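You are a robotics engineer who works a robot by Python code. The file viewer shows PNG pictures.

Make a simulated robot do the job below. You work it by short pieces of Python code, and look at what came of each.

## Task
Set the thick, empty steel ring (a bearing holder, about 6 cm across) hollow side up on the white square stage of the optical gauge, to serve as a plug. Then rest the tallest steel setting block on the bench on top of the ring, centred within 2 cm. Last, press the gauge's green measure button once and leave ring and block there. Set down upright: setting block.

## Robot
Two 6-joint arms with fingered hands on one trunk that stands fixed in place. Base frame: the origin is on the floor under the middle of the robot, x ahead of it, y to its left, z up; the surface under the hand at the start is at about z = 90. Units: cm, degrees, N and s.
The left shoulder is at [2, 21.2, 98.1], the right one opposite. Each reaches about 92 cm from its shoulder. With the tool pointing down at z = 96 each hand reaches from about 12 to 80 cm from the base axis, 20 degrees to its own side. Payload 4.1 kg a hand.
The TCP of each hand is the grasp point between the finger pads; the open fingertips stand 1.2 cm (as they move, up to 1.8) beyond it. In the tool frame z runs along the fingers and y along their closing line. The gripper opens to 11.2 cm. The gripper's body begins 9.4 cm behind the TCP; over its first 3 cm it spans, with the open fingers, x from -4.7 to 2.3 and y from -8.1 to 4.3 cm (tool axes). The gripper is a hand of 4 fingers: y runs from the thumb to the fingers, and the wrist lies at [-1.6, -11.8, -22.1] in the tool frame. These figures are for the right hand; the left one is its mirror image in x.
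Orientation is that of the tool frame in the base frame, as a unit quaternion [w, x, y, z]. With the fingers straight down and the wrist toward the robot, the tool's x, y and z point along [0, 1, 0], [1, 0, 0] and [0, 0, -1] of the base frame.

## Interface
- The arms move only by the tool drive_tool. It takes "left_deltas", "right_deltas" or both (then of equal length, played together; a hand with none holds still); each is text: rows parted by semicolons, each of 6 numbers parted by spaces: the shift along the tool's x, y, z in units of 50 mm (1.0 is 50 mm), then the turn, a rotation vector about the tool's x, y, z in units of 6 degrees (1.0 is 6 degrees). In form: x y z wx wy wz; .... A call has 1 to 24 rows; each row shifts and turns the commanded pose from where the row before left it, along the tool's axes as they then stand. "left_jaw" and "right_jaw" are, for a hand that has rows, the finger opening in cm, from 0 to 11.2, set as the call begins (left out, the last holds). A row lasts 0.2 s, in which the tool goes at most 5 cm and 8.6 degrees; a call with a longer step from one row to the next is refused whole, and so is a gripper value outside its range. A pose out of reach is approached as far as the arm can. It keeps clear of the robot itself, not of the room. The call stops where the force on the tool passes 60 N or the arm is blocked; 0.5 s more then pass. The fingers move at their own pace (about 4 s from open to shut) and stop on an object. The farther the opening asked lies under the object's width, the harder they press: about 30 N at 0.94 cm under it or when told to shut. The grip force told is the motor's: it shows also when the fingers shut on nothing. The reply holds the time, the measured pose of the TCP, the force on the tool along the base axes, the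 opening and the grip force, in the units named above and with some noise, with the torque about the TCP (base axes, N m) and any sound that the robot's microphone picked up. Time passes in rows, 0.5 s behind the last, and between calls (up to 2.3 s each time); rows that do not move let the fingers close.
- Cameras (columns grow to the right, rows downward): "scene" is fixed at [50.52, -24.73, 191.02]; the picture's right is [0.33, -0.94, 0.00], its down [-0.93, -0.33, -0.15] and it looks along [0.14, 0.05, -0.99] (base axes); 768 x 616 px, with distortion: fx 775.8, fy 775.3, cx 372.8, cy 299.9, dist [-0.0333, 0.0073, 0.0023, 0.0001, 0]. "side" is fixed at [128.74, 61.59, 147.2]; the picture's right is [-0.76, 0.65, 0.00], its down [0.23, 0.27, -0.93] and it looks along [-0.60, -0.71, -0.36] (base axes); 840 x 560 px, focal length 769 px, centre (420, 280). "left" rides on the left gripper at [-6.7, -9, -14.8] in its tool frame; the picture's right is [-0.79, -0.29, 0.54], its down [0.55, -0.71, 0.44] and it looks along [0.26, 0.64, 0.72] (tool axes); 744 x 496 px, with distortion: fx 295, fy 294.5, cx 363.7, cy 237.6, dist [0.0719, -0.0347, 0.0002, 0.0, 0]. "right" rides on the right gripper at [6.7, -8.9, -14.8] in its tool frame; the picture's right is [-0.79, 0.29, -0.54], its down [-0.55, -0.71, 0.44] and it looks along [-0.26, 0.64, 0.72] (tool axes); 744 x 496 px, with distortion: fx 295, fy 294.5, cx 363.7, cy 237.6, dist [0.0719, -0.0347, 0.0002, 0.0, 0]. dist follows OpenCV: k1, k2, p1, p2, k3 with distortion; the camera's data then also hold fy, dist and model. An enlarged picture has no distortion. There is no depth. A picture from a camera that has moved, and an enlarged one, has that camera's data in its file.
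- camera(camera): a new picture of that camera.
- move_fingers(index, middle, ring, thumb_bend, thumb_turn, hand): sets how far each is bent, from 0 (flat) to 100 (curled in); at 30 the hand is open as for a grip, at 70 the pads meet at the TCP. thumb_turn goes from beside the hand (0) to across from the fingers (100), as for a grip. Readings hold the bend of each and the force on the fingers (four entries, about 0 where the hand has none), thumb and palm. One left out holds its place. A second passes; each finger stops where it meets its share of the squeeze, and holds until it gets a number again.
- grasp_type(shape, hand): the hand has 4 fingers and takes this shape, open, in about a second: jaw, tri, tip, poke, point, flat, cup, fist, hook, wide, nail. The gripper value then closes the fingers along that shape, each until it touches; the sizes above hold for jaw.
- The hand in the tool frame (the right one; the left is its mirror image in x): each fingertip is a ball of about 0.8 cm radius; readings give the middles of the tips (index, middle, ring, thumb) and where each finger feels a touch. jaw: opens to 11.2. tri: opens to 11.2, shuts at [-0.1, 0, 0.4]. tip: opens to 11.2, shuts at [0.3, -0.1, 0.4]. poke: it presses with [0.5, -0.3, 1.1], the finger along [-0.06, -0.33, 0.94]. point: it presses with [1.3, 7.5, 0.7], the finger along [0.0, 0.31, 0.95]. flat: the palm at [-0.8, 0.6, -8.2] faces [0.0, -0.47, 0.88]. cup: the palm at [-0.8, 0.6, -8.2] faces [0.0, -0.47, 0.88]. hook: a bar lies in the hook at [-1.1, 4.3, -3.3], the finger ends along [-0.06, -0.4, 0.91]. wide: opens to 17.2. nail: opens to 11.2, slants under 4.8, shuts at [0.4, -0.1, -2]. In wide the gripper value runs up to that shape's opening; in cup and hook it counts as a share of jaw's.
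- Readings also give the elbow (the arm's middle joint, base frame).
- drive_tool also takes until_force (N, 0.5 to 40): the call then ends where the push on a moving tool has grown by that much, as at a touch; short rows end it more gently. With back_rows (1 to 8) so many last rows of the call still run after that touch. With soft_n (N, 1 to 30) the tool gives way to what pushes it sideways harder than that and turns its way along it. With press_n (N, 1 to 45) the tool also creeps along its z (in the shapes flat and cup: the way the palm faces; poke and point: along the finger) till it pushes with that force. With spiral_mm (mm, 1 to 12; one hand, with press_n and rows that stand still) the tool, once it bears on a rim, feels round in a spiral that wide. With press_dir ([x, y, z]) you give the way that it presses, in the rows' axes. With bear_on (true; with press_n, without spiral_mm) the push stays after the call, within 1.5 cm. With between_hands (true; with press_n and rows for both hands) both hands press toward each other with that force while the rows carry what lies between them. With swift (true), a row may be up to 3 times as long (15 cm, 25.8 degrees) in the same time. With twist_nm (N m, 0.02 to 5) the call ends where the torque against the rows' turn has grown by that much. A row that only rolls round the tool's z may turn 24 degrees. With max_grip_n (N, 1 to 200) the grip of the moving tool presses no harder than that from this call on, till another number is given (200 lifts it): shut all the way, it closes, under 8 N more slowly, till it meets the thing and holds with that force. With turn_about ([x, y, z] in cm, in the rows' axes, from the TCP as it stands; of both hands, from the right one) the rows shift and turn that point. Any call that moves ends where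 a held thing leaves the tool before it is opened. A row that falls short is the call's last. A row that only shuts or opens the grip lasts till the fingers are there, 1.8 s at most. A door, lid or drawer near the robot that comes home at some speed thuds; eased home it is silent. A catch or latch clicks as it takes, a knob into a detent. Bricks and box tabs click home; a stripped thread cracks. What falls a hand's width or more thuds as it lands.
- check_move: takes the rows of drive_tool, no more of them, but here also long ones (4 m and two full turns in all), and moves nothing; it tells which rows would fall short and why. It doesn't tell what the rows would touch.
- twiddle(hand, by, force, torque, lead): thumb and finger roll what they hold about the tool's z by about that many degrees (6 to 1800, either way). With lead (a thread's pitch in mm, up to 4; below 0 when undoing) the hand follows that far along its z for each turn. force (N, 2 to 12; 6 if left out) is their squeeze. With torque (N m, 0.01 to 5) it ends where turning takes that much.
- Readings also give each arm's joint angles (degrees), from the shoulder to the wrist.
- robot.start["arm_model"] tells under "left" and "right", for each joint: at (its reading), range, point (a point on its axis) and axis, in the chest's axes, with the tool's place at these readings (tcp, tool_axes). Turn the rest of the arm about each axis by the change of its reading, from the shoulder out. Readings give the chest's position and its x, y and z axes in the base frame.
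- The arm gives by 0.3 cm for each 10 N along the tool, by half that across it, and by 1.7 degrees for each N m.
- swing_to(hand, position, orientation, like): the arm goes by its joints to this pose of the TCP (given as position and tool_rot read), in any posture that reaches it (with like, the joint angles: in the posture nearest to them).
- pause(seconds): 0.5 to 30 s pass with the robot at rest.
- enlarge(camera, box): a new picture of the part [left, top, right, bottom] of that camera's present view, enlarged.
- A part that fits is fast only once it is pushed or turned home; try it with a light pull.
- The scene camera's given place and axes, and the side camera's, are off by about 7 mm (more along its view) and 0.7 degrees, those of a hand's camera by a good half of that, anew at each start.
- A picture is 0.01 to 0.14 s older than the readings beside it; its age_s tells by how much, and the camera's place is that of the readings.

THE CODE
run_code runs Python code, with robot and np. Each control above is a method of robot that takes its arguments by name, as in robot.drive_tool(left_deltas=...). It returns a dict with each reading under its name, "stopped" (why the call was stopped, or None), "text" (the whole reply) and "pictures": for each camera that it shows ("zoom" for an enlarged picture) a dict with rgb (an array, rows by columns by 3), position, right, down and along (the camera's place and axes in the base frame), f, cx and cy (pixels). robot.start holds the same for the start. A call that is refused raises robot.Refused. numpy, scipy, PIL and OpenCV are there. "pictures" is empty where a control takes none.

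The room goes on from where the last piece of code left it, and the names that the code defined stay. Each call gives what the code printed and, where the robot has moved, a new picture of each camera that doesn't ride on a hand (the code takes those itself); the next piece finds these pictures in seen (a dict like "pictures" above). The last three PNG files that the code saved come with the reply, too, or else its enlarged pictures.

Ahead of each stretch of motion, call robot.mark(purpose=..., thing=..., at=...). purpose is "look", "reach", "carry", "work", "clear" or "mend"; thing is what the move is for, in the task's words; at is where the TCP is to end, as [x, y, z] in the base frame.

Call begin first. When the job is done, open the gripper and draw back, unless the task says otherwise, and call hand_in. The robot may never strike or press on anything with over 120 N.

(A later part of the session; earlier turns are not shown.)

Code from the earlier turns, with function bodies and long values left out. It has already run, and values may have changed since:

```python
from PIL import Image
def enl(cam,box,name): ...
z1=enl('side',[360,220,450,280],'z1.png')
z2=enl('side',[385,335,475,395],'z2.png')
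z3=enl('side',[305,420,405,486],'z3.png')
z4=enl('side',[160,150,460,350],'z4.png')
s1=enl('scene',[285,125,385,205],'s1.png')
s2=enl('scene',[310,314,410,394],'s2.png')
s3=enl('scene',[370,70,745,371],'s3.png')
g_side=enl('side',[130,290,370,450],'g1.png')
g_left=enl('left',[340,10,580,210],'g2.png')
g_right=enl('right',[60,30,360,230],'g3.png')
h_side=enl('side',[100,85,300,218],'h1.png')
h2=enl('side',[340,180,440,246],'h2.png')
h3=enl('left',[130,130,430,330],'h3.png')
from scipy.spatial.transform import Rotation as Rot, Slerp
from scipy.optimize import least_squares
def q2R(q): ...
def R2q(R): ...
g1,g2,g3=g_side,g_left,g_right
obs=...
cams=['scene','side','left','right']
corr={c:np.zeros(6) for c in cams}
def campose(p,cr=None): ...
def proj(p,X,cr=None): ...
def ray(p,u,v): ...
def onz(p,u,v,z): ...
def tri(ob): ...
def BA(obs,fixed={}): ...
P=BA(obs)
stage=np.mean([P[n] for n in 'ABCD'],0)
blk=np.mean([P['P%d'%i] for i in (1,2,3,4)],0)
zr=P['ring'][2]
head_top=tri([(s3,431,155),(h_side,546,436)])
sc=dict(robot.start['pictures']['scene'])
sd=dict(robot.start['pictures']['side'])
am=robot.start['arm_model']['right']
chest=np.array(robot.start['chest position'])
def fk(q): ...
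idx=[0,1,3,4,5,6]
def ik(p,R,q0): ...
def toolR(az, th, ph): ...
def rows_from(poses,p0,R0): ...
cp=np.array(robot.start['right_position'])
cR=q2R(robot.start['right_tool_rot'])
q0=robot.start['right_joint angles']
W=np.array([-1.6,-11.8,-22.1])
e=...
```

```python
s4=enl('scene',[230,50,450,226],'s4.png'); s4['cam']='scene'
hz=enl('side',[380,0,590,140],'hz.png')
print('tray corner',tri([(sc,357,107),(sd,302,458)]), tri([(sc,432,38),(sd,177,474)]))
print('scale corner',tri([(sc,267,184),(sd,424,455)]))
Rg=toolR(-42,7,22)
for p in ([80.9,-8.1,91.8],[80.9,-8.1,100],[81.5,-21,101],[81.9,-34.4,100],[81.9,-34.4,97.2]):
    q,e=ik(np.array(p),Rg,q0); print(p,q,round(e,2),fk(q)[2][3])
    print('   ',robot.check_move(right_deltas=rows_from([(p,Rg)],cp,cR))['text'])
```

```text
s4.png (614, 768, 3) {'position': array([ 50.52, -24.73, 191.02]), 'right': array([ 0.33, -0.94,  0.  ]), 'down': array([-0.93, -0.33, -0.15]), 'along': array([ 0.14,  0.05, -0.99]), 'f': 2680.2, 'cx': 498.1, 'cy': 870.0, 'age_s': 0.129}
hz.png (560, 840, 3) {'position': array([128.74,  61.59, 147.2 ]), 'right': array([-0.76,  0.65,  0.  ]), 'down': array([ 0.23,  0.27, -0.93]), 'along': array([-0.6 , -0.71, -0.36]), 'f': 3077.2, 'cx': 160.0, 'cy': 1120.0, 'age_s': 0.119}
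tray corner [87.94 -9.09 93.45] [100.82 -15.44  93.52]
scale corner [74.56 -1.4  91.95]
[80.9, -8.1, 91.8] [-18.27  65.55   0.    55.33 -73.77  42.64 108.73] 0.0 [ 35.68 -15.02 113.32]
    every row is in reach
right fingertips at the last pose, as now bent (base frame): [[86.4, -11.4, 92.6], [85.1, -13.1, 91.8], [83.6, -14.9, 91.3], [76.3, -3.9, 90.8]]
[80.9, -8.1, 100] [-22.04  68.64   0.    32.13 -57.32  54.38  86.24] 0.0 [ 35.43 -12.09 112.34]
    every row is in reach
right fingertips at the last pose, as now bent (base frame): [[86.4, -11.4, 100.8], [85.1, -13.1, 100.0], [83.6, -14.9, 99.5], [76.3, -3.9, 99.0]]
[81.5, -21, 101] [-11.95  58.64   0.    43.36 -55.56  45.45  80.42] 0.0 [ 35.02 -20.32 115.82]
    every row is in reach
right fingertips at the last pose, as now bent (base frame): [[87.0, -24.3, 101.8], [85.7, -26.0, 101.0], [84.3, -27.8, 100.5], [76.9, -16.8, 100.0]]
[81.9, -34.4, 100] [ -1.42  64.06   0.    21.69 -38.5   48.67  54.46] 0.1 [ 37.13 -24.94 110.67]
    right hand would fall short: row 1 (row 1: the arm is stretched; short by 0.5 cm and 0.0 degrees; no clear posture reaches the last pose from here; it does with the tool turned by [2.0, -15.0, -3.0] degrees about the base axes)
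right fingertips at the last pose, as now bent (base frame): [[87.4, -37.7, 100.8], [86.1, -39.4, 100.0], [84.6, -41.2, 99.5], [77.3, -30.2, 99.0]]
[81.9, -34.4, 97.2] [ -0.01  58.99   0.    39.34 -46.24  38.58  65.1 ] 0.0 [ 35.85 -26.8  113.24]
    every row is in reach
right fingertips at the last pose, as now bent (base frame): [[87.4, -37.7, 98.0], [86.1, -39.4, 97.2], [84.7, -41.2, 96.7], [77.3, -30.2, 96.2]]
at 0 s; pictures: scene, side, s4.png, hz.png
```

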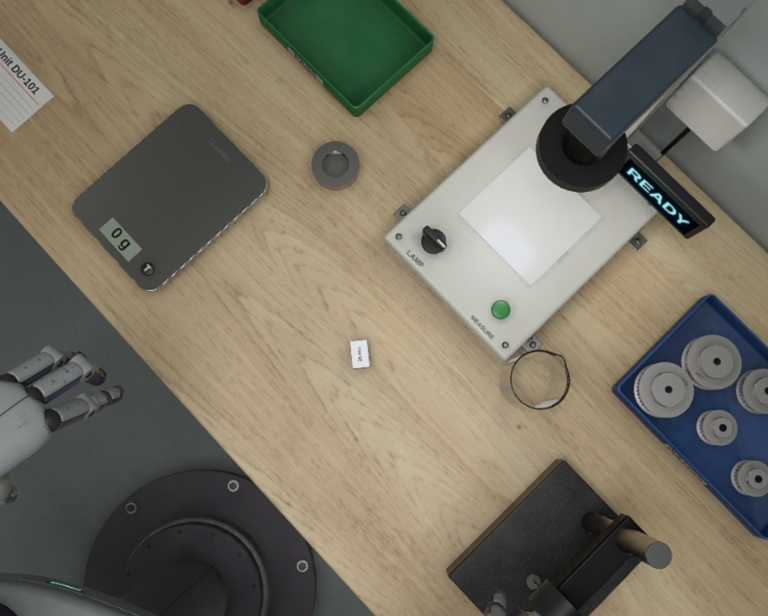

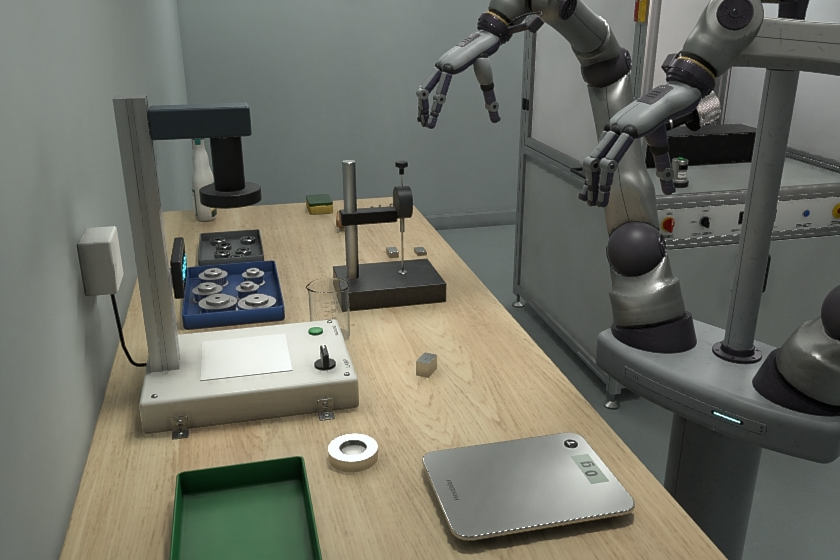

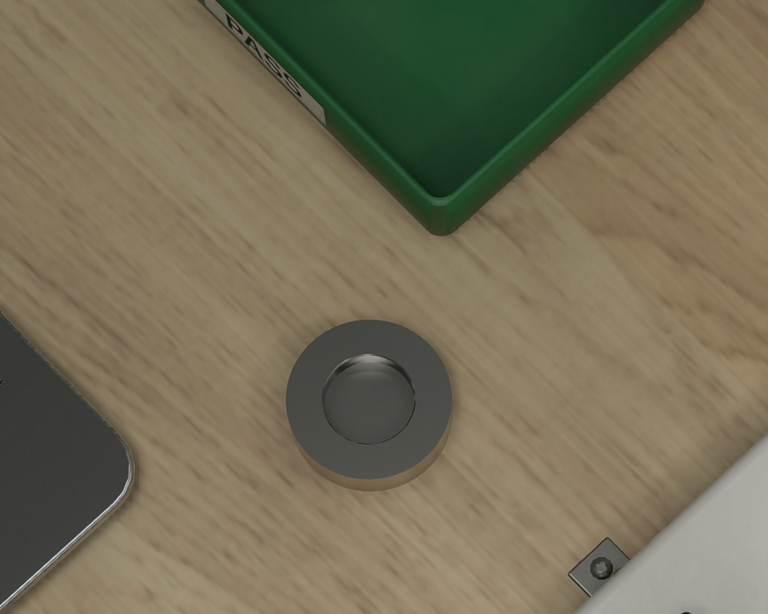

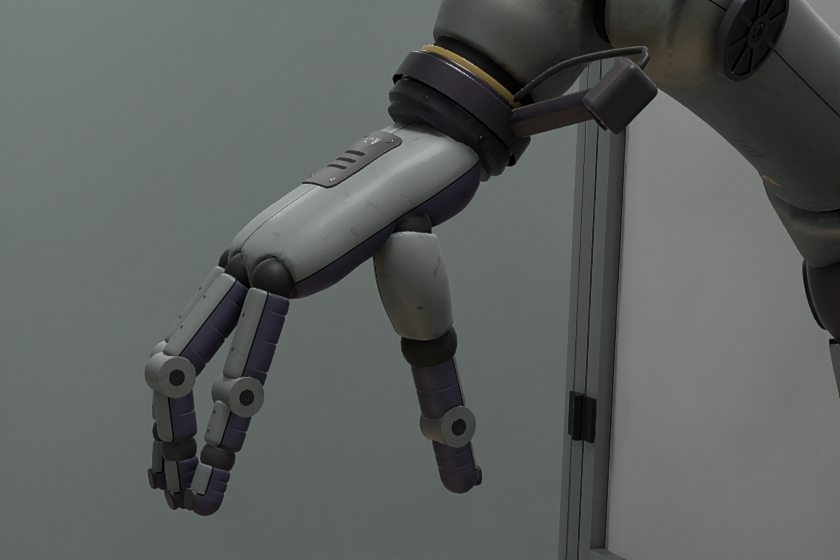

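```python
last=robot.start
def show(r):
    global last; last=r
    p=np.array(r['right_position']);R=q2R(r['right_tool_rot'])
    print('t',r['time'],'stopped',r['stopped'],'pos',p,'cmd',cp,'rot err',np.degrees(Rot.from_matrix(R@cR.T).as_rotvec()))
    for k in r:
        if k.startswith('right_') and k not in('right_position','right_tool_rot','right_elbow'): print(' ',k,r[k])
        elif not k.startswith(('left_','right_')) and k not in('text','pictures','time','stopped','chest axes','chest position','arm_model'): print(' ',k,r[k])
    print('  tips base',(np.array(r['right_fingertips'])@R.T+p).round(2).tolist())
def path(ctrl,R1,n,rot_end=1.0,rot_start=0.0):
    C=np.array([cp]+[np.array(c,float) for c in ctrl])
    from math import comb
    m=len(C)-1;t=np.linspace(0,1,400)
    B=sum(comb(m,i)*((1-t)**(m-i)*t**i)[:,None]*C[i] for i in range(m+1))
    L=np.r_[0,np.cumsum(np.linalg.norm(np.diff(B,axis=0),axis=1))]
    u=np.arange(1,n+1)/n; s=0.2*u+0.8*(0.5-0.5*np.cos(np.pi*u))
    sl=Slerp([0,1],Rot.from_matrix([cR,R1]))
    return [(np.array([np.interp(a*L[-1],L,B[:,j]) for j in range(3)]),sl(float(np.clip((a-rot_start)/(rot_end-rot_start),0,1))).as_matrix()) for a in s]
def check(poses):
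    t=robot.check_move(right_deltas=rows_from(poses,cp,cR))['text'];print(t);return 'every row is in reach' in t
def go(poses,**kw):
    global cp,cR
    r=robot.drive_tool(right_deltas=rows_from(poses,cp,cR),**kw)
    if r['stopped'] or 'press_n' in kw:
        cp=np.array(r['right_position']);cR=q2R(r['right_tool_rot'])
    else: cp,cR=np.array(poses[-1][0],float),poses[-1][1]
    show(r);return r
def zoom(cam,X,half,name):
    p=dict(robot.camera(camera=cam)['pictures'][cam]);p['cam']=cam
    u,v=proj(p,X);H,Wd=p['rgb'].shape[:2];hv=half*H/Wd
    u=np.clip(u,half,Wd-half);v=np.clip(v,hv,H-hv)
    z=robot.enlarge(camera=cam,box=[int(u-half),int(v-hv),int(u+half),int(v+hv)])['pictures']['zoom'];z['cam']=cam
    Image.fromarray(z['rgb']).save(name);return z
Rg=toolR(-47,7.5,23)
hov=np.array([81.0,-8.3,96.5])
ps=path([[60,-27,117],[78,-10,106],hov],Rg,20,rot_end=0.9)
if check(ps):
    robot.mark(purpose='reach',thing='steel ring',at=hov.tolist())
    r=go(ps,right_jaw=8.2)
    print(r['text'])
    a1=zoom('scene',[80.3,-8.9,94],70,'a1.png');a2=zoom('side',[80.3,-8.9,95],90,'a2.png');a3=zoom('right',[80.3,-8.9,93.5],170,'a3.png')
```

```text
every row is in reach
right fingertips at the last pose, as now bent (base frame): [[86.2, -12.0, 97.4], [84.8, -13.6, 96.5], [83.2, -15.2, 96.0], [76.8, -3.7, 95.5]]
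t 4.5 stopped None pos [80.99 -8.42 96.5 ] cmd [81.  -8.3 96.5] rot err [-0.15  0.01 -0.08]
  right_ft_force [0.1, -0.6, -0.5]
  right_wrist_torque [0.0, 0.02, -0.05]
  right_grip_width 8.25
  right_grasp_force 0.0
  right_shape jaw
  right_bend [41.0, 41.0, 41.0, 40.0, 99.0]
  right_finger forces [0.0, 0.1, 0.1, 0.1, 0.1, 0.0]
  right_fingertips [[1.14, 4.93, 0.38], [-1.09, 4.86, 0.38], [-3.26, 4.94, 0.0], [-0.01, -5.04, 0.24]]
  right_joint angles [-21.0, 67.3, 0.0, 43.2, -66.6, 51.5, 101.7]
  right joints allow a turn about the tool's z of [0.0, -50.0]
  tips base [[85.19, -11.17, 97.24], [83.71, -12.61, 96.38], [82.24, -14.17, 95.9], [77.67, -4.73, 95.61]]
time: 4.5
left_position: [39.27, 1.08, 120.71]
left_tool_rot: [0.0, 0.824, 0.567, 0.0]
left_ft_force: [-0.5, -0.3, 0.1]
left_wrist_torque: [0.0, 0.01, 0.02]
left_grip_width: 11.14
left_grasp_force: 0.1
left_shape: jaw
left_bend: [30.0, 30.0, 30.0, 30.0, 97.0]
left_finger forces: [0.0, 0.0, 0.1, 0.0, 0.1, 0.1]
left_fingertips: [[-1.2, 6.34, 0.43], [1.08, 6.42, 0.47], [3.43, 6.46, 0.02], [-0.01, -6.36, 0.28]]
left_joint angles: [-54.7, 10.0, 0.0, 92.1, -33.7, 64.3, 38.9]
left_elbow: [7.81, 25.91, 134.68]
right_position: [80.99, -8.42, 96.5]
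right_tool_rot: [-0.012, 0.905, 0.37, 0.208]
right_ft_force: [0.1, -0.6, -0.5]
right_wrist_torque: [0.0, 0.02, -0.05]
right_grip_width: 8.25
right_grasp_force: 0.0
right_shape: jaw
right_bend: [41.0, 41.0, 41.0, 40.0, 99.0]
right_finger forces: [0.0, 0.1, 0.1, 0.1, 0.1, 0.0]
right_fingertips: [[1.14, 4.93, 0.38], [-1.09, 4.86, 0.38], [-3.26, 4.94, 0.0], [-0.01, -5.04, 0.24]]
right_joint angles: [-21.0, 67.3, 0.0, 43.2, -66.6, 51.5, 101.7]
right_elbow: [35.42, -13.08, 112.82]
right joints allow a turn about the tool's z of: [0.0, -50.0]
chest position: [0.08, -0.1, 98.15]
chest axes: [[1.0, 0.0, -0.0001], [0.0, 1.0, 0.0], [0.0001, 0.0, 1.0]]
at 4 s; pictures: scene, side, a1.png, a2.png, a3.png
```

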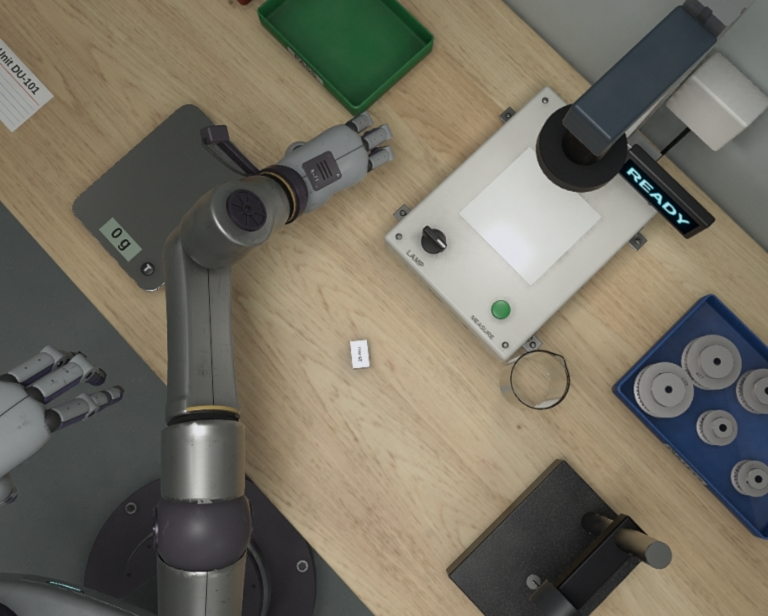

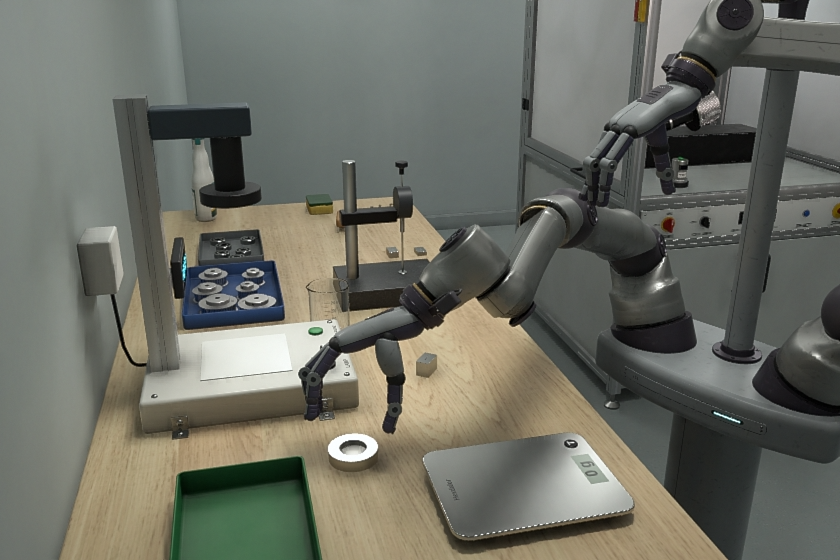

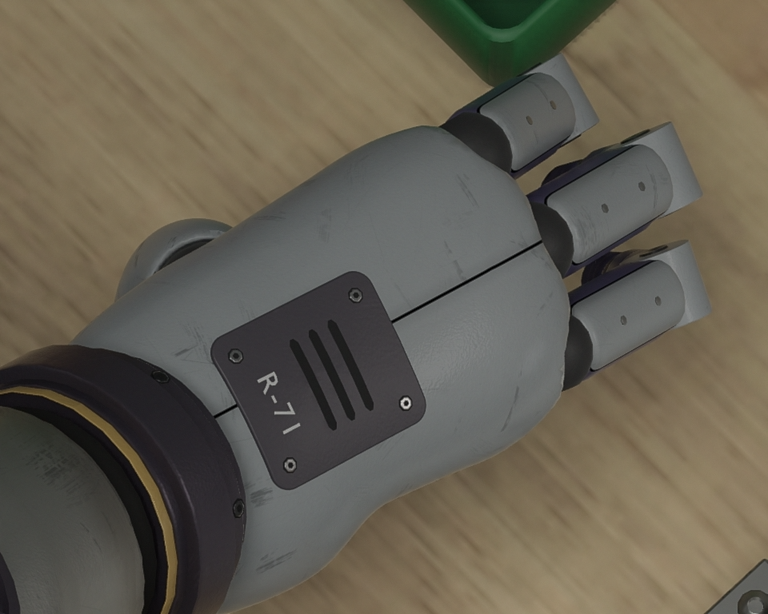

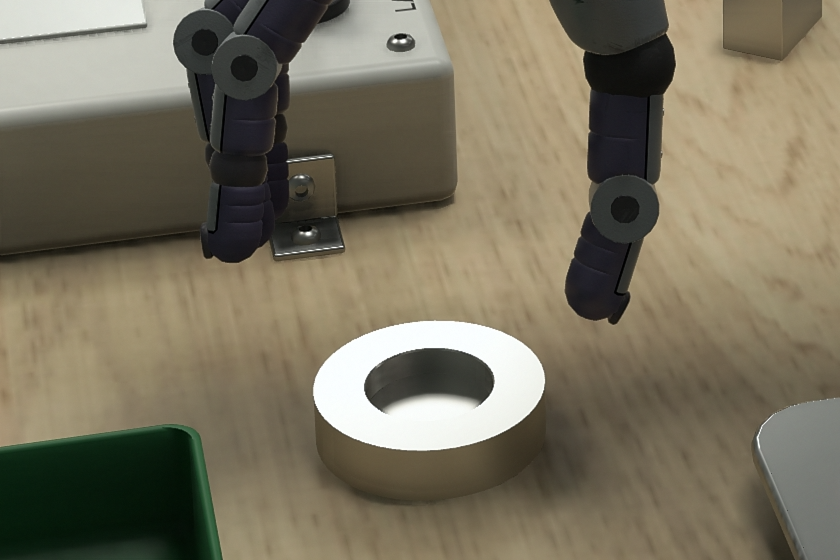

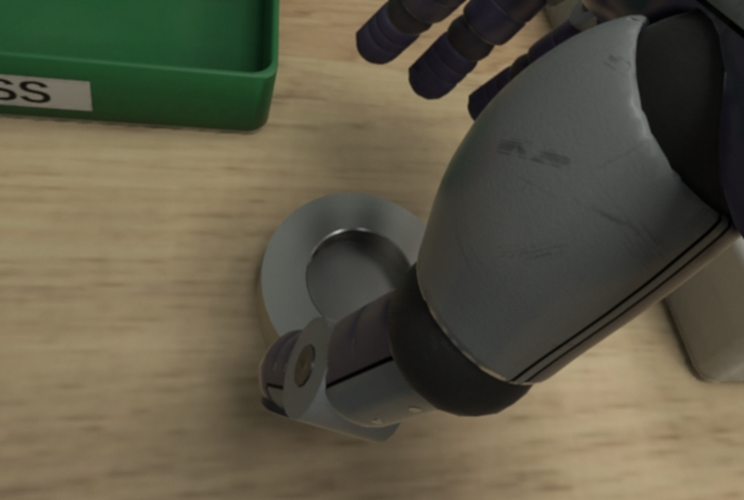

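```python
import cv2
def tipsB(r=None):
    r=last if r is None else r
    return np.array(r['right_fingertips'])@q2R(r['right_tool_rot']).T+np.array(r['right_position'])
T=tipsB()
def overlay(z,name,circs=[],balls=[],polys=[],s=1.5):
    im=cv2.resize(np.ascontiguousarray(z['rgb']),None,fx=s,fy=s)
    t=np.linspace(0,2*np.pi,48,endpoint=False)
    for c,rr in circs:
        for u in proj(z,np.array(c)+rr*np.c_[np.cos(t),np.sin(t),0*t]): cv2.circle(im,tuple(int(round(a*s)) for a in u),1,(255,0,0),-1)
    for b in balls:
        o,R=campose(z);u=proj(z,b);cv2.circle(im,tuple(int(round(a*s)) for a in u),int(s*z['f']*.8/((b-o)@R[:,2])),(0,255,0),1)
    for pl in polys: cv2.polylines(im,[np.round(proj(z,np.array(pl))*s).astype(np.int32)],True,(255,255,0),1)
    Image.fromarray(im).save(name)
print(proj(a2,T),proj(a3,T))
a4=zoom('left',[80.3,-8.9,93.5],60,'a4.png')
print(proj(a4,T))
for z,n in((a2,'o1.png'),(a3,'o2.png'),(a4,'o3.png')): overlay(z,n,[(P['ring'],3.19),(P['ring'],1.8)],T)
```

```text
[[223.56 240.85]
 [242.44 229.3 ]
 [257.12 204.24]
 [593.63 293.82]] [[378.93  43.8 ]
 [431.68  82.71]
 [488.82 111.27]
 [301.15 380.05]]
[[284.06  95.55]
 [344.09  91.76]
 [401.39  78.17]
 [301.75 335.37]]
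at 4 s; pictures: o1.png, o2.png, o3.png
```

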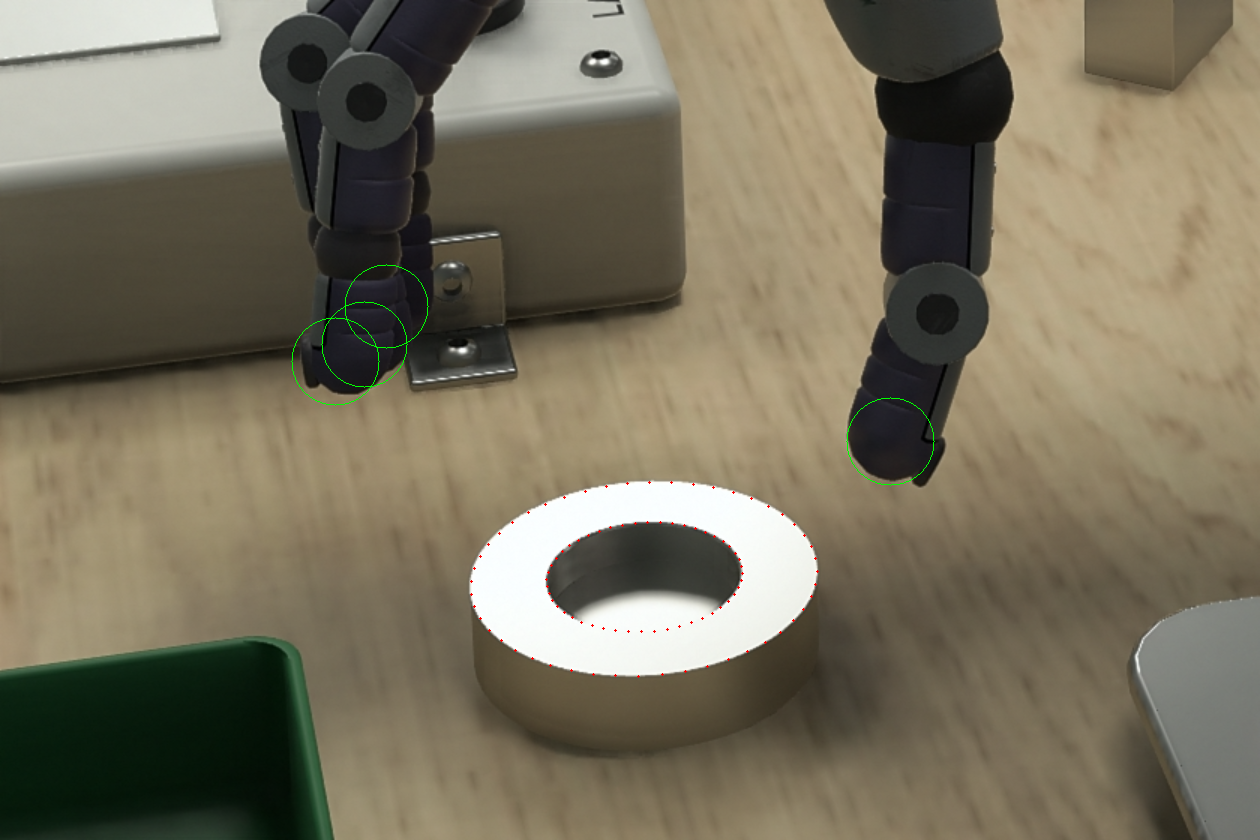

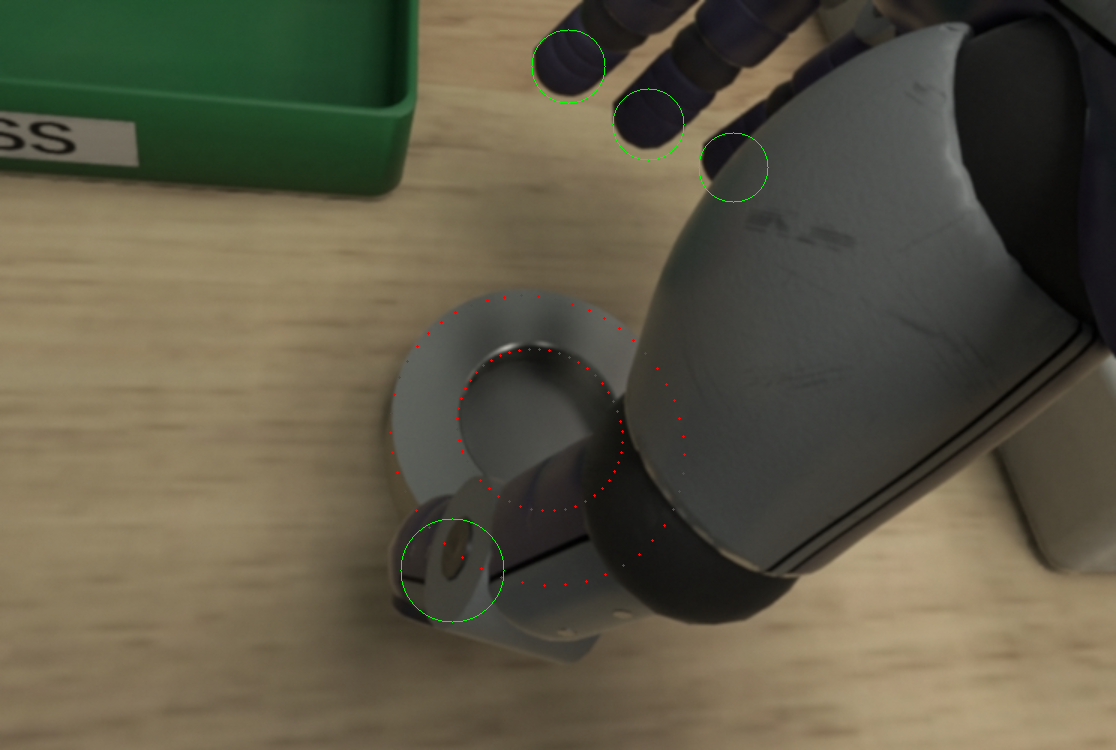

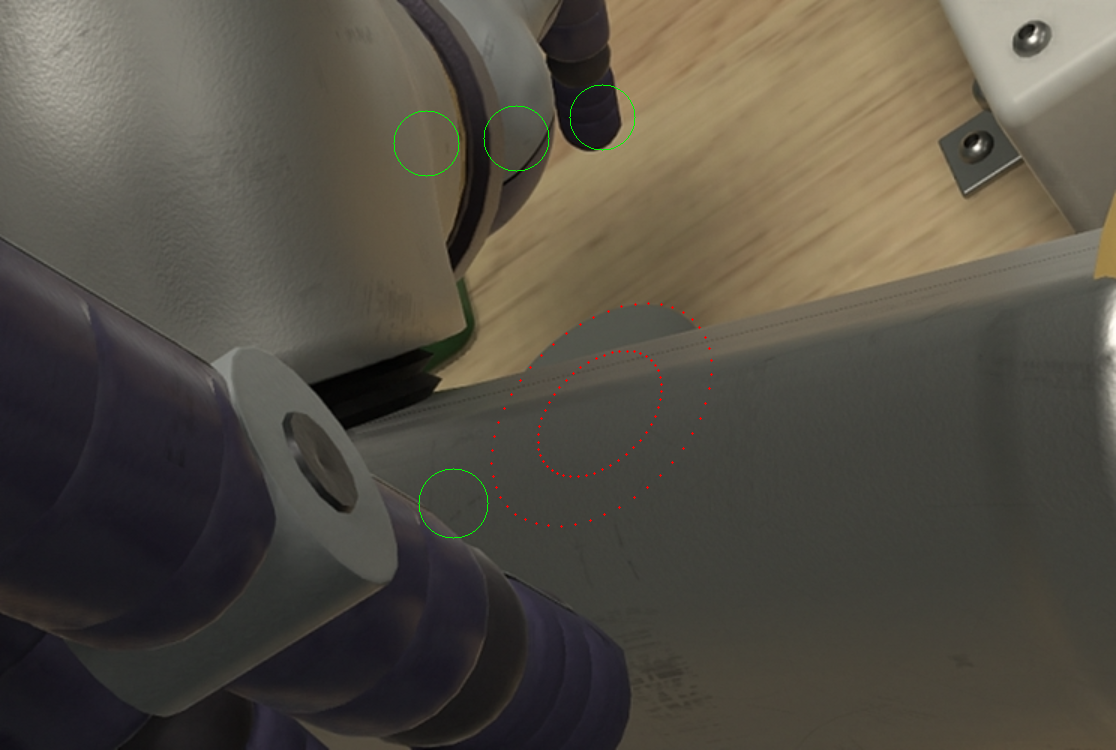

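```python
u=proj(a3,P['ring'])
obs['ring'].append((a3,u[0]-0.5,u[1]-4))
obs['t_th']=[(a2,593,291)];obs['t_ix']=[(a2,235,234),(a3,378,41)];obs['t_rg']=[(a4,393,80)];obs['t_md']=[(a3,431,77)]
fixed={'t_th':(T[3],.12),'t_ix':(T[0],.12),'t_rg':(T[2],.12),'t_md':(T[1],.12)}
P=BA(obs,fixed)
stage=np.mean([P[n] for n in 'ABCD'],0);blk=np.mean([P['P%d'%i] for i in (1,2,3,4)],0);print(stage,blk)
def tipsT(w):
    a=np.array([[1.17,6.3,.4],[-1.1,6.4,.39],[-3.37,6.4,0],[0,-6.4,.23]]);b=np.array([[.8,.8,.4],[-1.1,.8,.39],[-2.95,.8,0],[0,-.85,.27]])
    return b+(a-b)*(np.array(w,float).reshape(-1,1)/11.2)
for th,ph in [(7.5,23),(7,22),(6.5,22),(6.5,21),(6,20)]:
    R=toolR(-47,th,ph);t=tipsT([7.8,6.5,5.4,6.3])@R.T
    print(th,ph,t[:,2],(tipsT(7.8)@R.T)[:,2])
    c=(t[3]+(t[1]+t[2])/2)/2
    print(c,np.linalg.norm((t-c)[:,:2],axis=1))
    for dz in (0,1.5,3):
        p=np.r_[stage[:2]-c[:2],stage[2]+0.95-t[:,2].min()+dz];print('   ',dz,robot.check_move(right_deltas=rows_from([(p,R)],cp,cR))['text'][:90])
```

```text
rms 0.4660412775021669 max 1.3469846773256222
scene [ 0.29  0.07 -0.15  0.07 -0.02 -0.36]
side [-0.03 -0.39 -0.43 -0.13 -0.04  0.1 ]
left [ 0.07  0.04  0.19 -0.04  0.07 -0.13]
right [-0.02  0.2   0.36 -0.19  0.24  0.17]
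A [ 78.42 -26.68  95.16] [0.09 0.08 0.1 ]
B [ 72.65 -38.19  95.17] [0.1  0.09 0.1 ]
C [ 84.22 -43.99  95.16] [0.11 0.09 0.1 ]
D [ 89.99 -32.45  95.16] [0.1  0.09 0.1 ]
S1 [ 73.01 -20.52  95.15] [0.08 0.08 0.09]
S2 [ 64.5  -37.56  95.14] [0.09 0.09 0.09]
S4 [ 96.78 -32.42  95.14] [0.1  0.09 0.09]
S3 [ 88.27 -49.47  95.14] [0.17 0.13 0.1 ]
btn [ 68.48 -35.61  95.45] [0.09 0.09 0.1 ]
ring [80.32 -9.06 91.57] [0.07 0.08 0.09]
P1 [ 58.58 -19.13  92.46] [0.09 0.08 0.1 ]
P2 [ 59.52 -21.07  92.46] [0.09 0.08 0.1 ]
P3 [ 56.42 -22.53  92.47] [0.09 0.09 0.1 ]
P4 [ 55.49 -20.6   92.47] [0.09 0.09 0.1 ]
t_th [77.78 -4.78 95.57] [0.09 0.1  0.09]
t_ix [ 85.06 -11.13  97.28] [0.07 0.07 0.08]
t_rg [ 82.28 -14.08  95.92] [0.11 0.08 0.09]
t_md [ 83.71 -12.64  96.41] [0.08 0.09 0.09]
[ 81.32 -35.33  95.16] [ 57.5  -20.83  92.46]
7.5 23 [ 0.65 -0.25 -0.76 -0.74] [ 0.65 -0.17 -0.64 -0.84]
[-0.66 -0.6  -0.63] [5.03 4.14 4.16 4.02]
    0 every row is in reach
right fingertips at the last pose, as now bent (base frame): [[86.2,
    1.5 every row is in reach
right fingertips at the last pose, as now bent (base frame): [[86.2,
    3 every row is in reach
right fingertips at the last pose, as now bent (base frame): [[86.2,
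7 22 [ 0.59 -0.27 -0.75 -0.71] [ 0.59 -0.2  -0.63 -0.8 ]
[-0.68 -0.6  -0.61] [5.04 4.14 4.16 4.02]
    0 every row is in reach
right fingertips at the last pose, as now bent (base frame): [[86.2,
    1.5 every row is in reach
right fingertips at the last pose, as now bent (base frame): [[86.2,
    3 right hand would fall short: row 1 (row 1: the arm is stretched; short by 1.8 cm and 0.0 d
6.5 22 [ 0.55 -0.31 -0.78 -0.68] [ 0.55 -0.24 -0.67 -0.76]
[-0.68 -0.59 -0.61] [5.05 4.14 4.16 4.02]
    0 every row is in reach
right fingertips at the last pose, as now bent (base frame): [[86.2,
    1.5 right hand would fall short: row 1 (row 1: the arm is stretched; short by 0.7 cm and 0.0 d
    3 right hand would fall short: row 1 (row 1: the arm is stretched; short by 2.3 cm and 0.0 d
6.5 21 [ 0.53 -0.29 -0.73 -0.68] [ 0.53 -0.22 -0.62 -0.76]
[-0.69 -0.6  -0.59] [5.06 4.14 4.16 4.02]
    0 every row is in reach
right fingertips at the last pose, as now bent (base frame): [[86.2,
    1.5 right hand would fall short: row 1 (row 1: the arm is stretched; short by 1.7 cm and 0.0 d
    3 right hand would fall short: row 1 (row 1: the arm is stretched; short by 3.4 cm and 0.0 d
6 20 [ 0.47 -0.32 -0.71 -0.65] [ 0.47 -0.25 -0.61 -0.72]
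[-0.7  -0.6  -0.58] [5.08 4.14 4.16 4.02]
    0 right hand would fall short: row 1 (row 1: the arm is stretched; short by 1.2 cm and 0.0 d
    1.5 right hand would fall short: row 1 (row 1: the arm is stretched; short by 3.2 cm and 0.0 d
    3 right hand would fall short: row 1 (row 1: the arm is stretched; short by 5.1 cm and 1.0 d
at 4 s; pictures: scene, side
```

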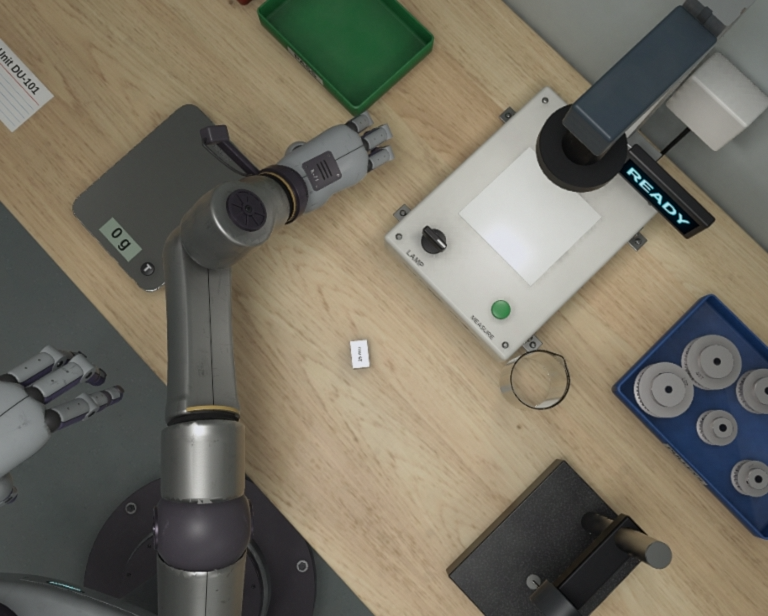

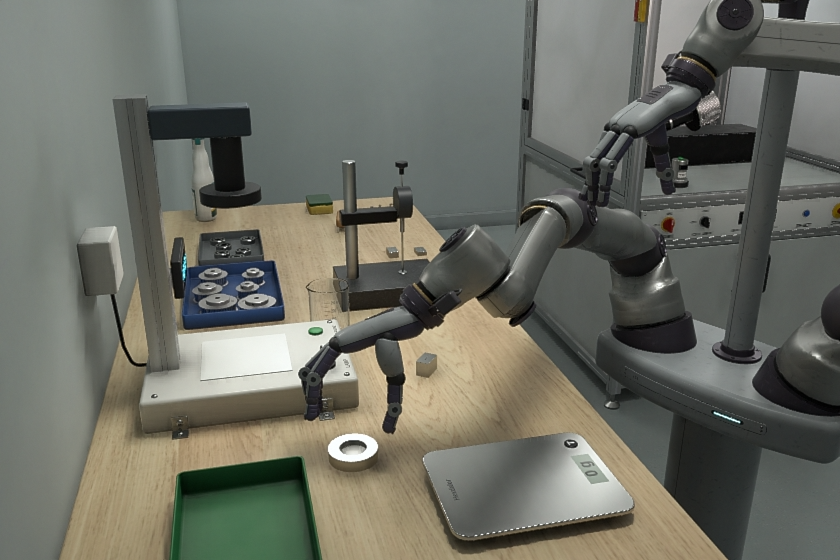

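```python
Rg=toolR(-47,7,22)
gp=np.array([81.0,-8.38,91.68])
robot.mark(purpose='reach',thing='steel ring',at=gp.tolist())
r=go(path([gp],Rg,7),right_jaw=7.7,until_force=3,max_grip_n=20)
T=tipsB()
b1=zoom('side',[80.3,-9,92],70,'b1.png');b2=zoom('right',[80.3,-9,92],150,'b2.png')
```

```text
t 7.3 stopped stopped in row 7 (right hand): the force on the tool changed by as much as was asked; the commanded pose now lies on the row's line, as far along as the tool got pos [81.05 -8.48 91.91] cmd [81.05 -8.48 91.91] rot err [0. 0. 0.]
  right_ft_force [-0.2, 0.0, 0.4]
  right_wrist_torque [-0.01, 0.02, -0.01]
  right_grip_width 7.57
  right_grasp_force 0.1
  right_shape jaw
  right_bend [43.0, 43.0, 42.0, 44.0, 99.0]
  right_finger forces [0.0, 0.1, 0.0, 0.0, 0.1, 0.0]
  right_fingertips [[1.01, 4.66, 0.52], [-1.07, 4.55, 0.4], [-3.34, 4.68, -0.05], [-0.05, -4.85, 0.24]]
  right_joint angles [-19.2, 68.0, 0.0, 50.1, -72.0, 48.0, 109.2]
  right joints allow a turn about the tool's z of [0.0, -50.0]
  stopped in row 7 (right hand) the force on the tool changed by as much as was asked; the commanded pose now lies on the row's line, as far along as the tool got
  tips base [[85.04, -11.09, 92.39], [83.58, -12.42, 91.72], [82.05, -14.11, 91.31], [77.81, -4.96, 91.06]]
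at 7 s; pictures: scene, side, b1.png, b2.png
```

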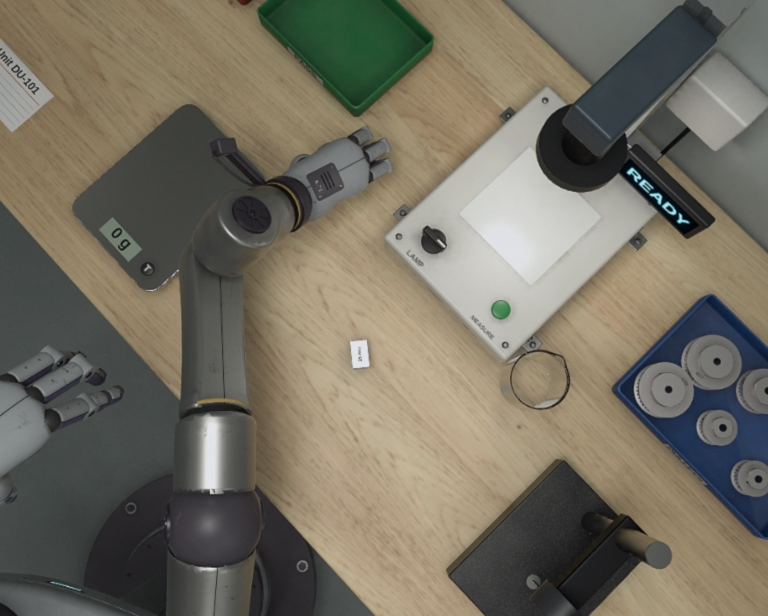

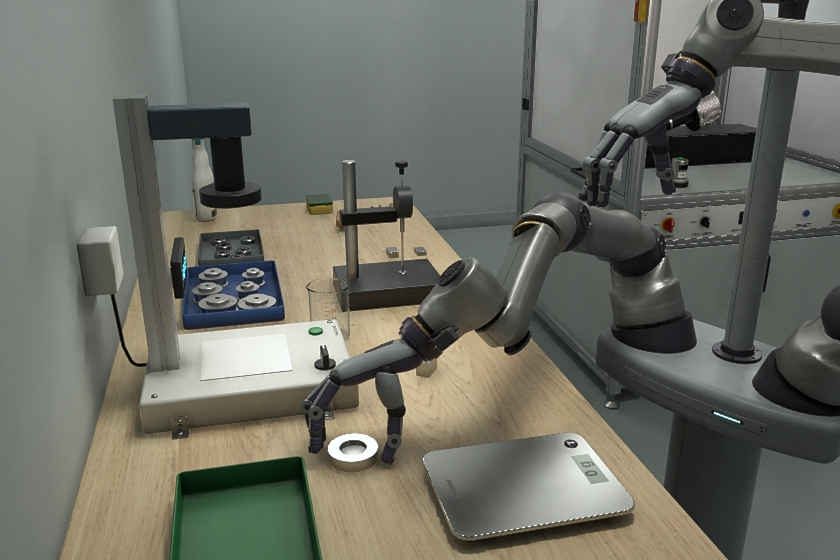

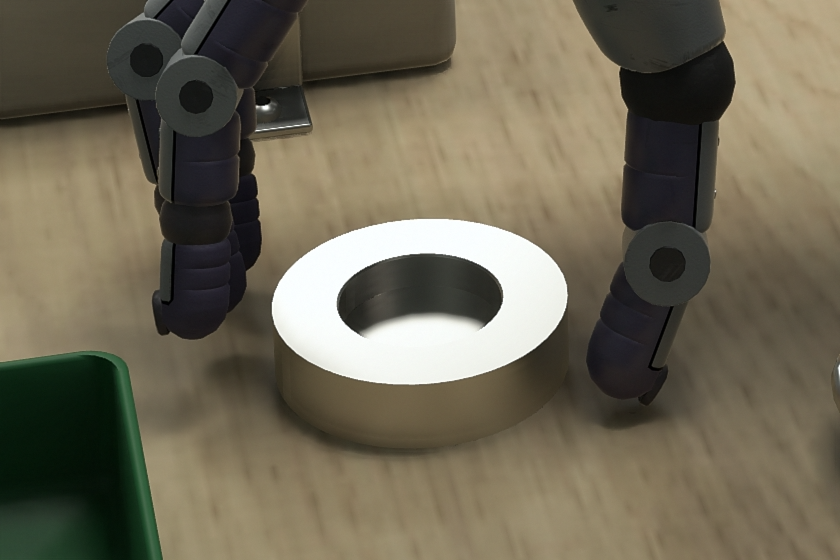

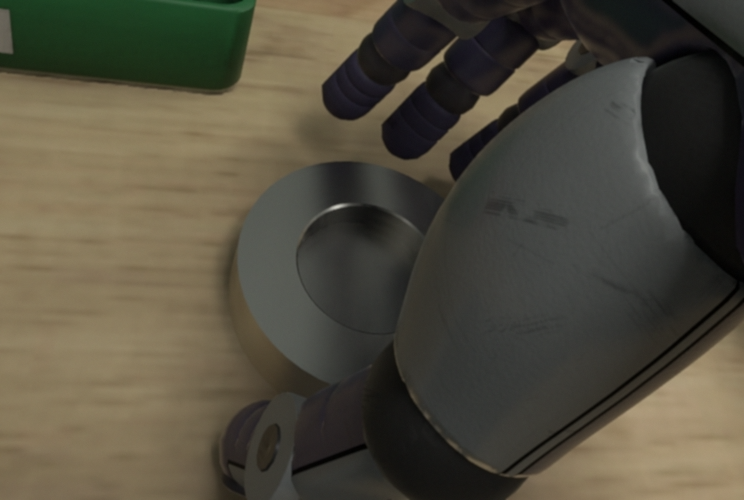

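```python
Rg=toolR(-47,6,22)
gp=np.array([81.02,-8.42,91.76])
robot.mark(purpose='reach',thing='steel ring',at=gp.tolist())
r=go(path([gp],Rg,1),right_jaw=7.1,max_grip_n=20)
r=robot.move_fingers(hand='right',middle=58,ring=62,thumb_bend=58);show(r)
b1=zoom('side',[80.3,-9,92],70,'b1.png');b2=zoom('right',[80.3,-9,92],150,'b2.png')
```

```text
t 8.0 stopped None pos [81.07 -8.34 91.65] cmd [81.02 -8.42 91.76] rot err [ 0.38 -0.08  0.12]
  right_ft_force [-1.4, 0.1, -0.8]
  right_wrist_torque [-0.01, 0.02, -0.01]
  right_grip_width 5.94
  right_grasp_force 0.0
  right_shape jaw
  right_bend [49.0, 45.0, 44.0, 52.0, 100.0]
  right_finger forces [0.6, 3.3, 0.1, 0.0, 3.8, 0.0]
  right_fingertips [[0.92, 3.71, 0.37], [-1.13, 4.33, 0.45], [-3.23, 4.43, 0.01], [0.11, -3.21, 0.25]]
  right_touch [[0.51, 3.28, 0.82], [-0.97, 3.69, 0.42], None, [-0.19, -2.49, 0.35]]
  right_joint angles [-19.1, 68.0, 0.0, 49.7, -70.1, 47.6, 108.3]
  right joints allow a turn about the tool's z of [0.0, -50.0]
  tips base [[84.32, -10.36, 92.03], [83.43, -12.15, 91.24], [81.99, -13.69, 90.87], [79.04, -5.89, 91.14]]
t 9.2 stopped None pos [80.97 -8.47 91.83] cmd [81.02 -8.42 91.76] rot err [ 0.19 -0.16 -0.02]
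  right_ft_force [1.3, 0.1, 0.6]
  right_mean force [-0.1, 0.21, 0.38]
  right_wrist_torque [-0.05, 0.0, 0.05]
  right_grip_width 6.12
  right_grasp_force 7.1
  right_shape fingers
  right_bend [44.0, 46.0, 51.0, 54.0, 100.0]
  right_finger forces [0.0, 3.4, 3.9, 0.0, 6.8, 0.1]
  right_fingertips [[1.01, 4.25, 0.46], [-1.1, 4.13, 0.51], [-3.06, 3.52, 0.13], [0.03, -3.21, 0.36]]
  right_touch [None, [-1.05, 3.44, 0.48], [-2.79, 3.17, 0.18], [-0.12, -2.67, 0.42]]
  right_joint angles [-19.1, 67.9, 0.0, 49.7, -70.4, 47.6, 108.4]
  tips base [[84.66, -10.81, 92.23], [83.23, -12.11, 91.38], [81.41, -13.03, 90.92], [78.94, -6.05, 91.18]]
at 9 s; pictures: scene, side, b1.png, b2.png
```

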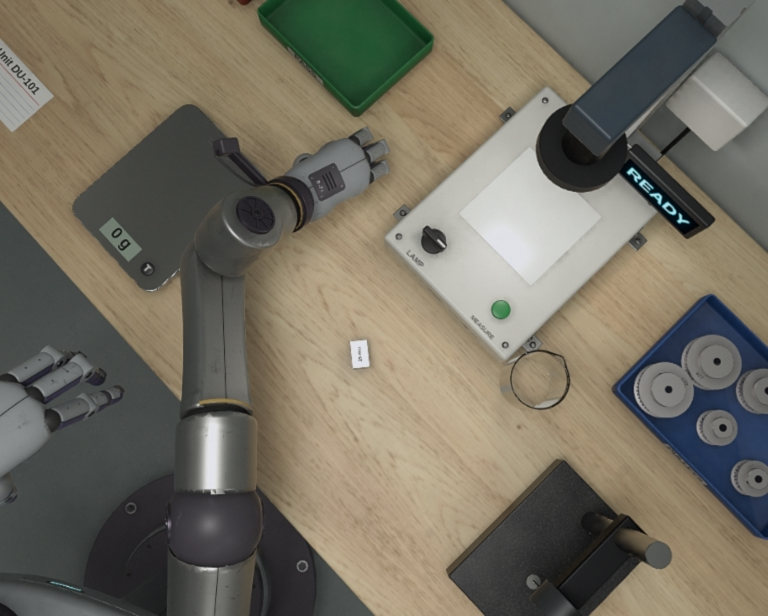

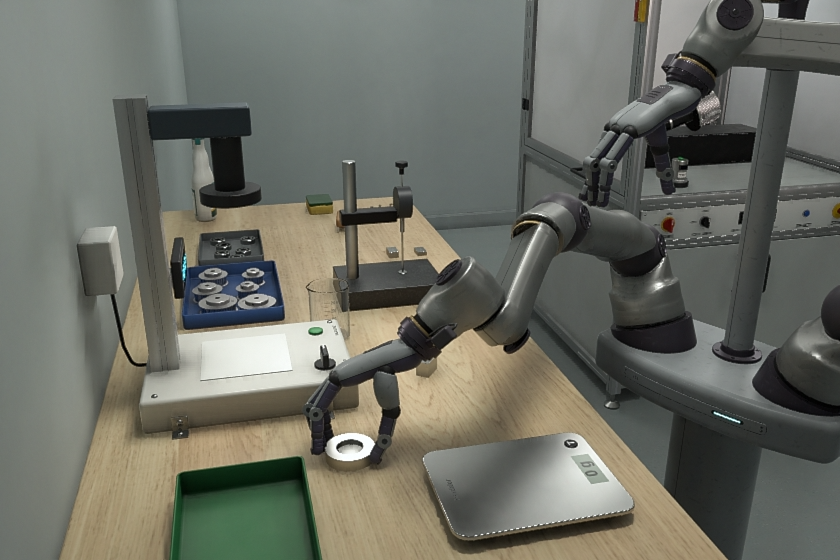

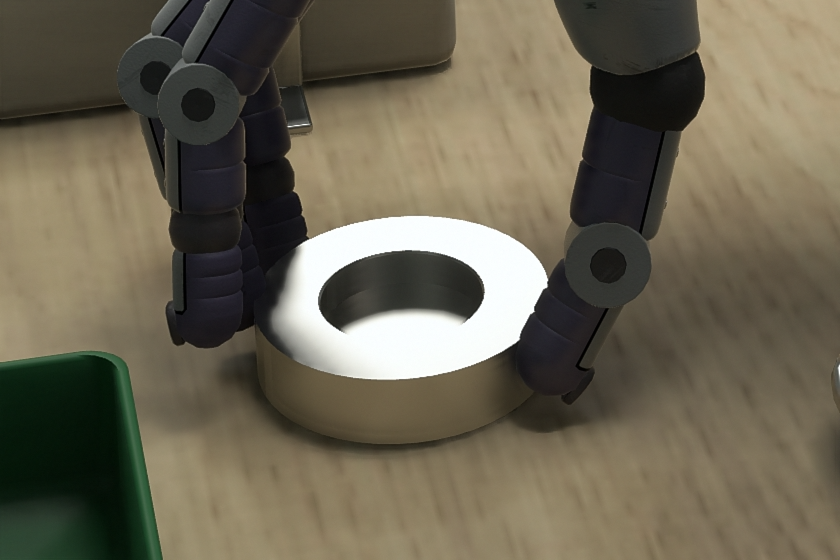

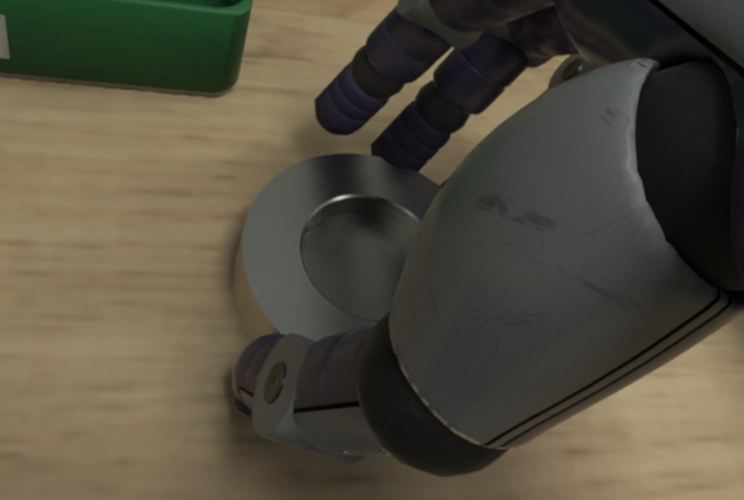

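```python
r=robot.pause(seconds=0.5);show(r)
```

```text
t 9.7 stopped None pos [80.97 -8.46 91.83] cmd [81.02 -8.42 91.76] rot err [ 0.15 -0.06 -0.02]
  right_ft_force [0.6, 0.0, 1.4]
  right_mean force [0.2, -0.28, 0.89]
  right_wrist_torque [-0.04, -0.05, -0.04]
  right_grip_width 6.17
  right_grasp_force 7.0
  right_shape fingers
  right_bend [44.0, 46.0, 51.0, 54.0, 100.0]
  right_finger forces [0.0, 3.4, 4.1, 0.0, 6.8, 0.0]
  right_fingertips [[1.01, 4.25, 0.46], [-1.1, 4.13, 0.51], [-3.06, 3.52, 0.13], [0.01, -3.3, 0.41]]
  right_touch [None, [-1.14, 3.51, 0.52], [-2.81, 3.18, 0.24], [-0.24, -2.74, 0.41]]
  right_joint angles [-19.1, 68.0, 0.0, 49.7, -70.4, 47.6, 108.4]
  tips base [[84.67, -10.8, 92.22], [83.23, -12.1, 91.37], [81.41, -13.02, 90.93], [78.88, -5.97, 91.12]]
at 10 s; pictures: scene, side
```

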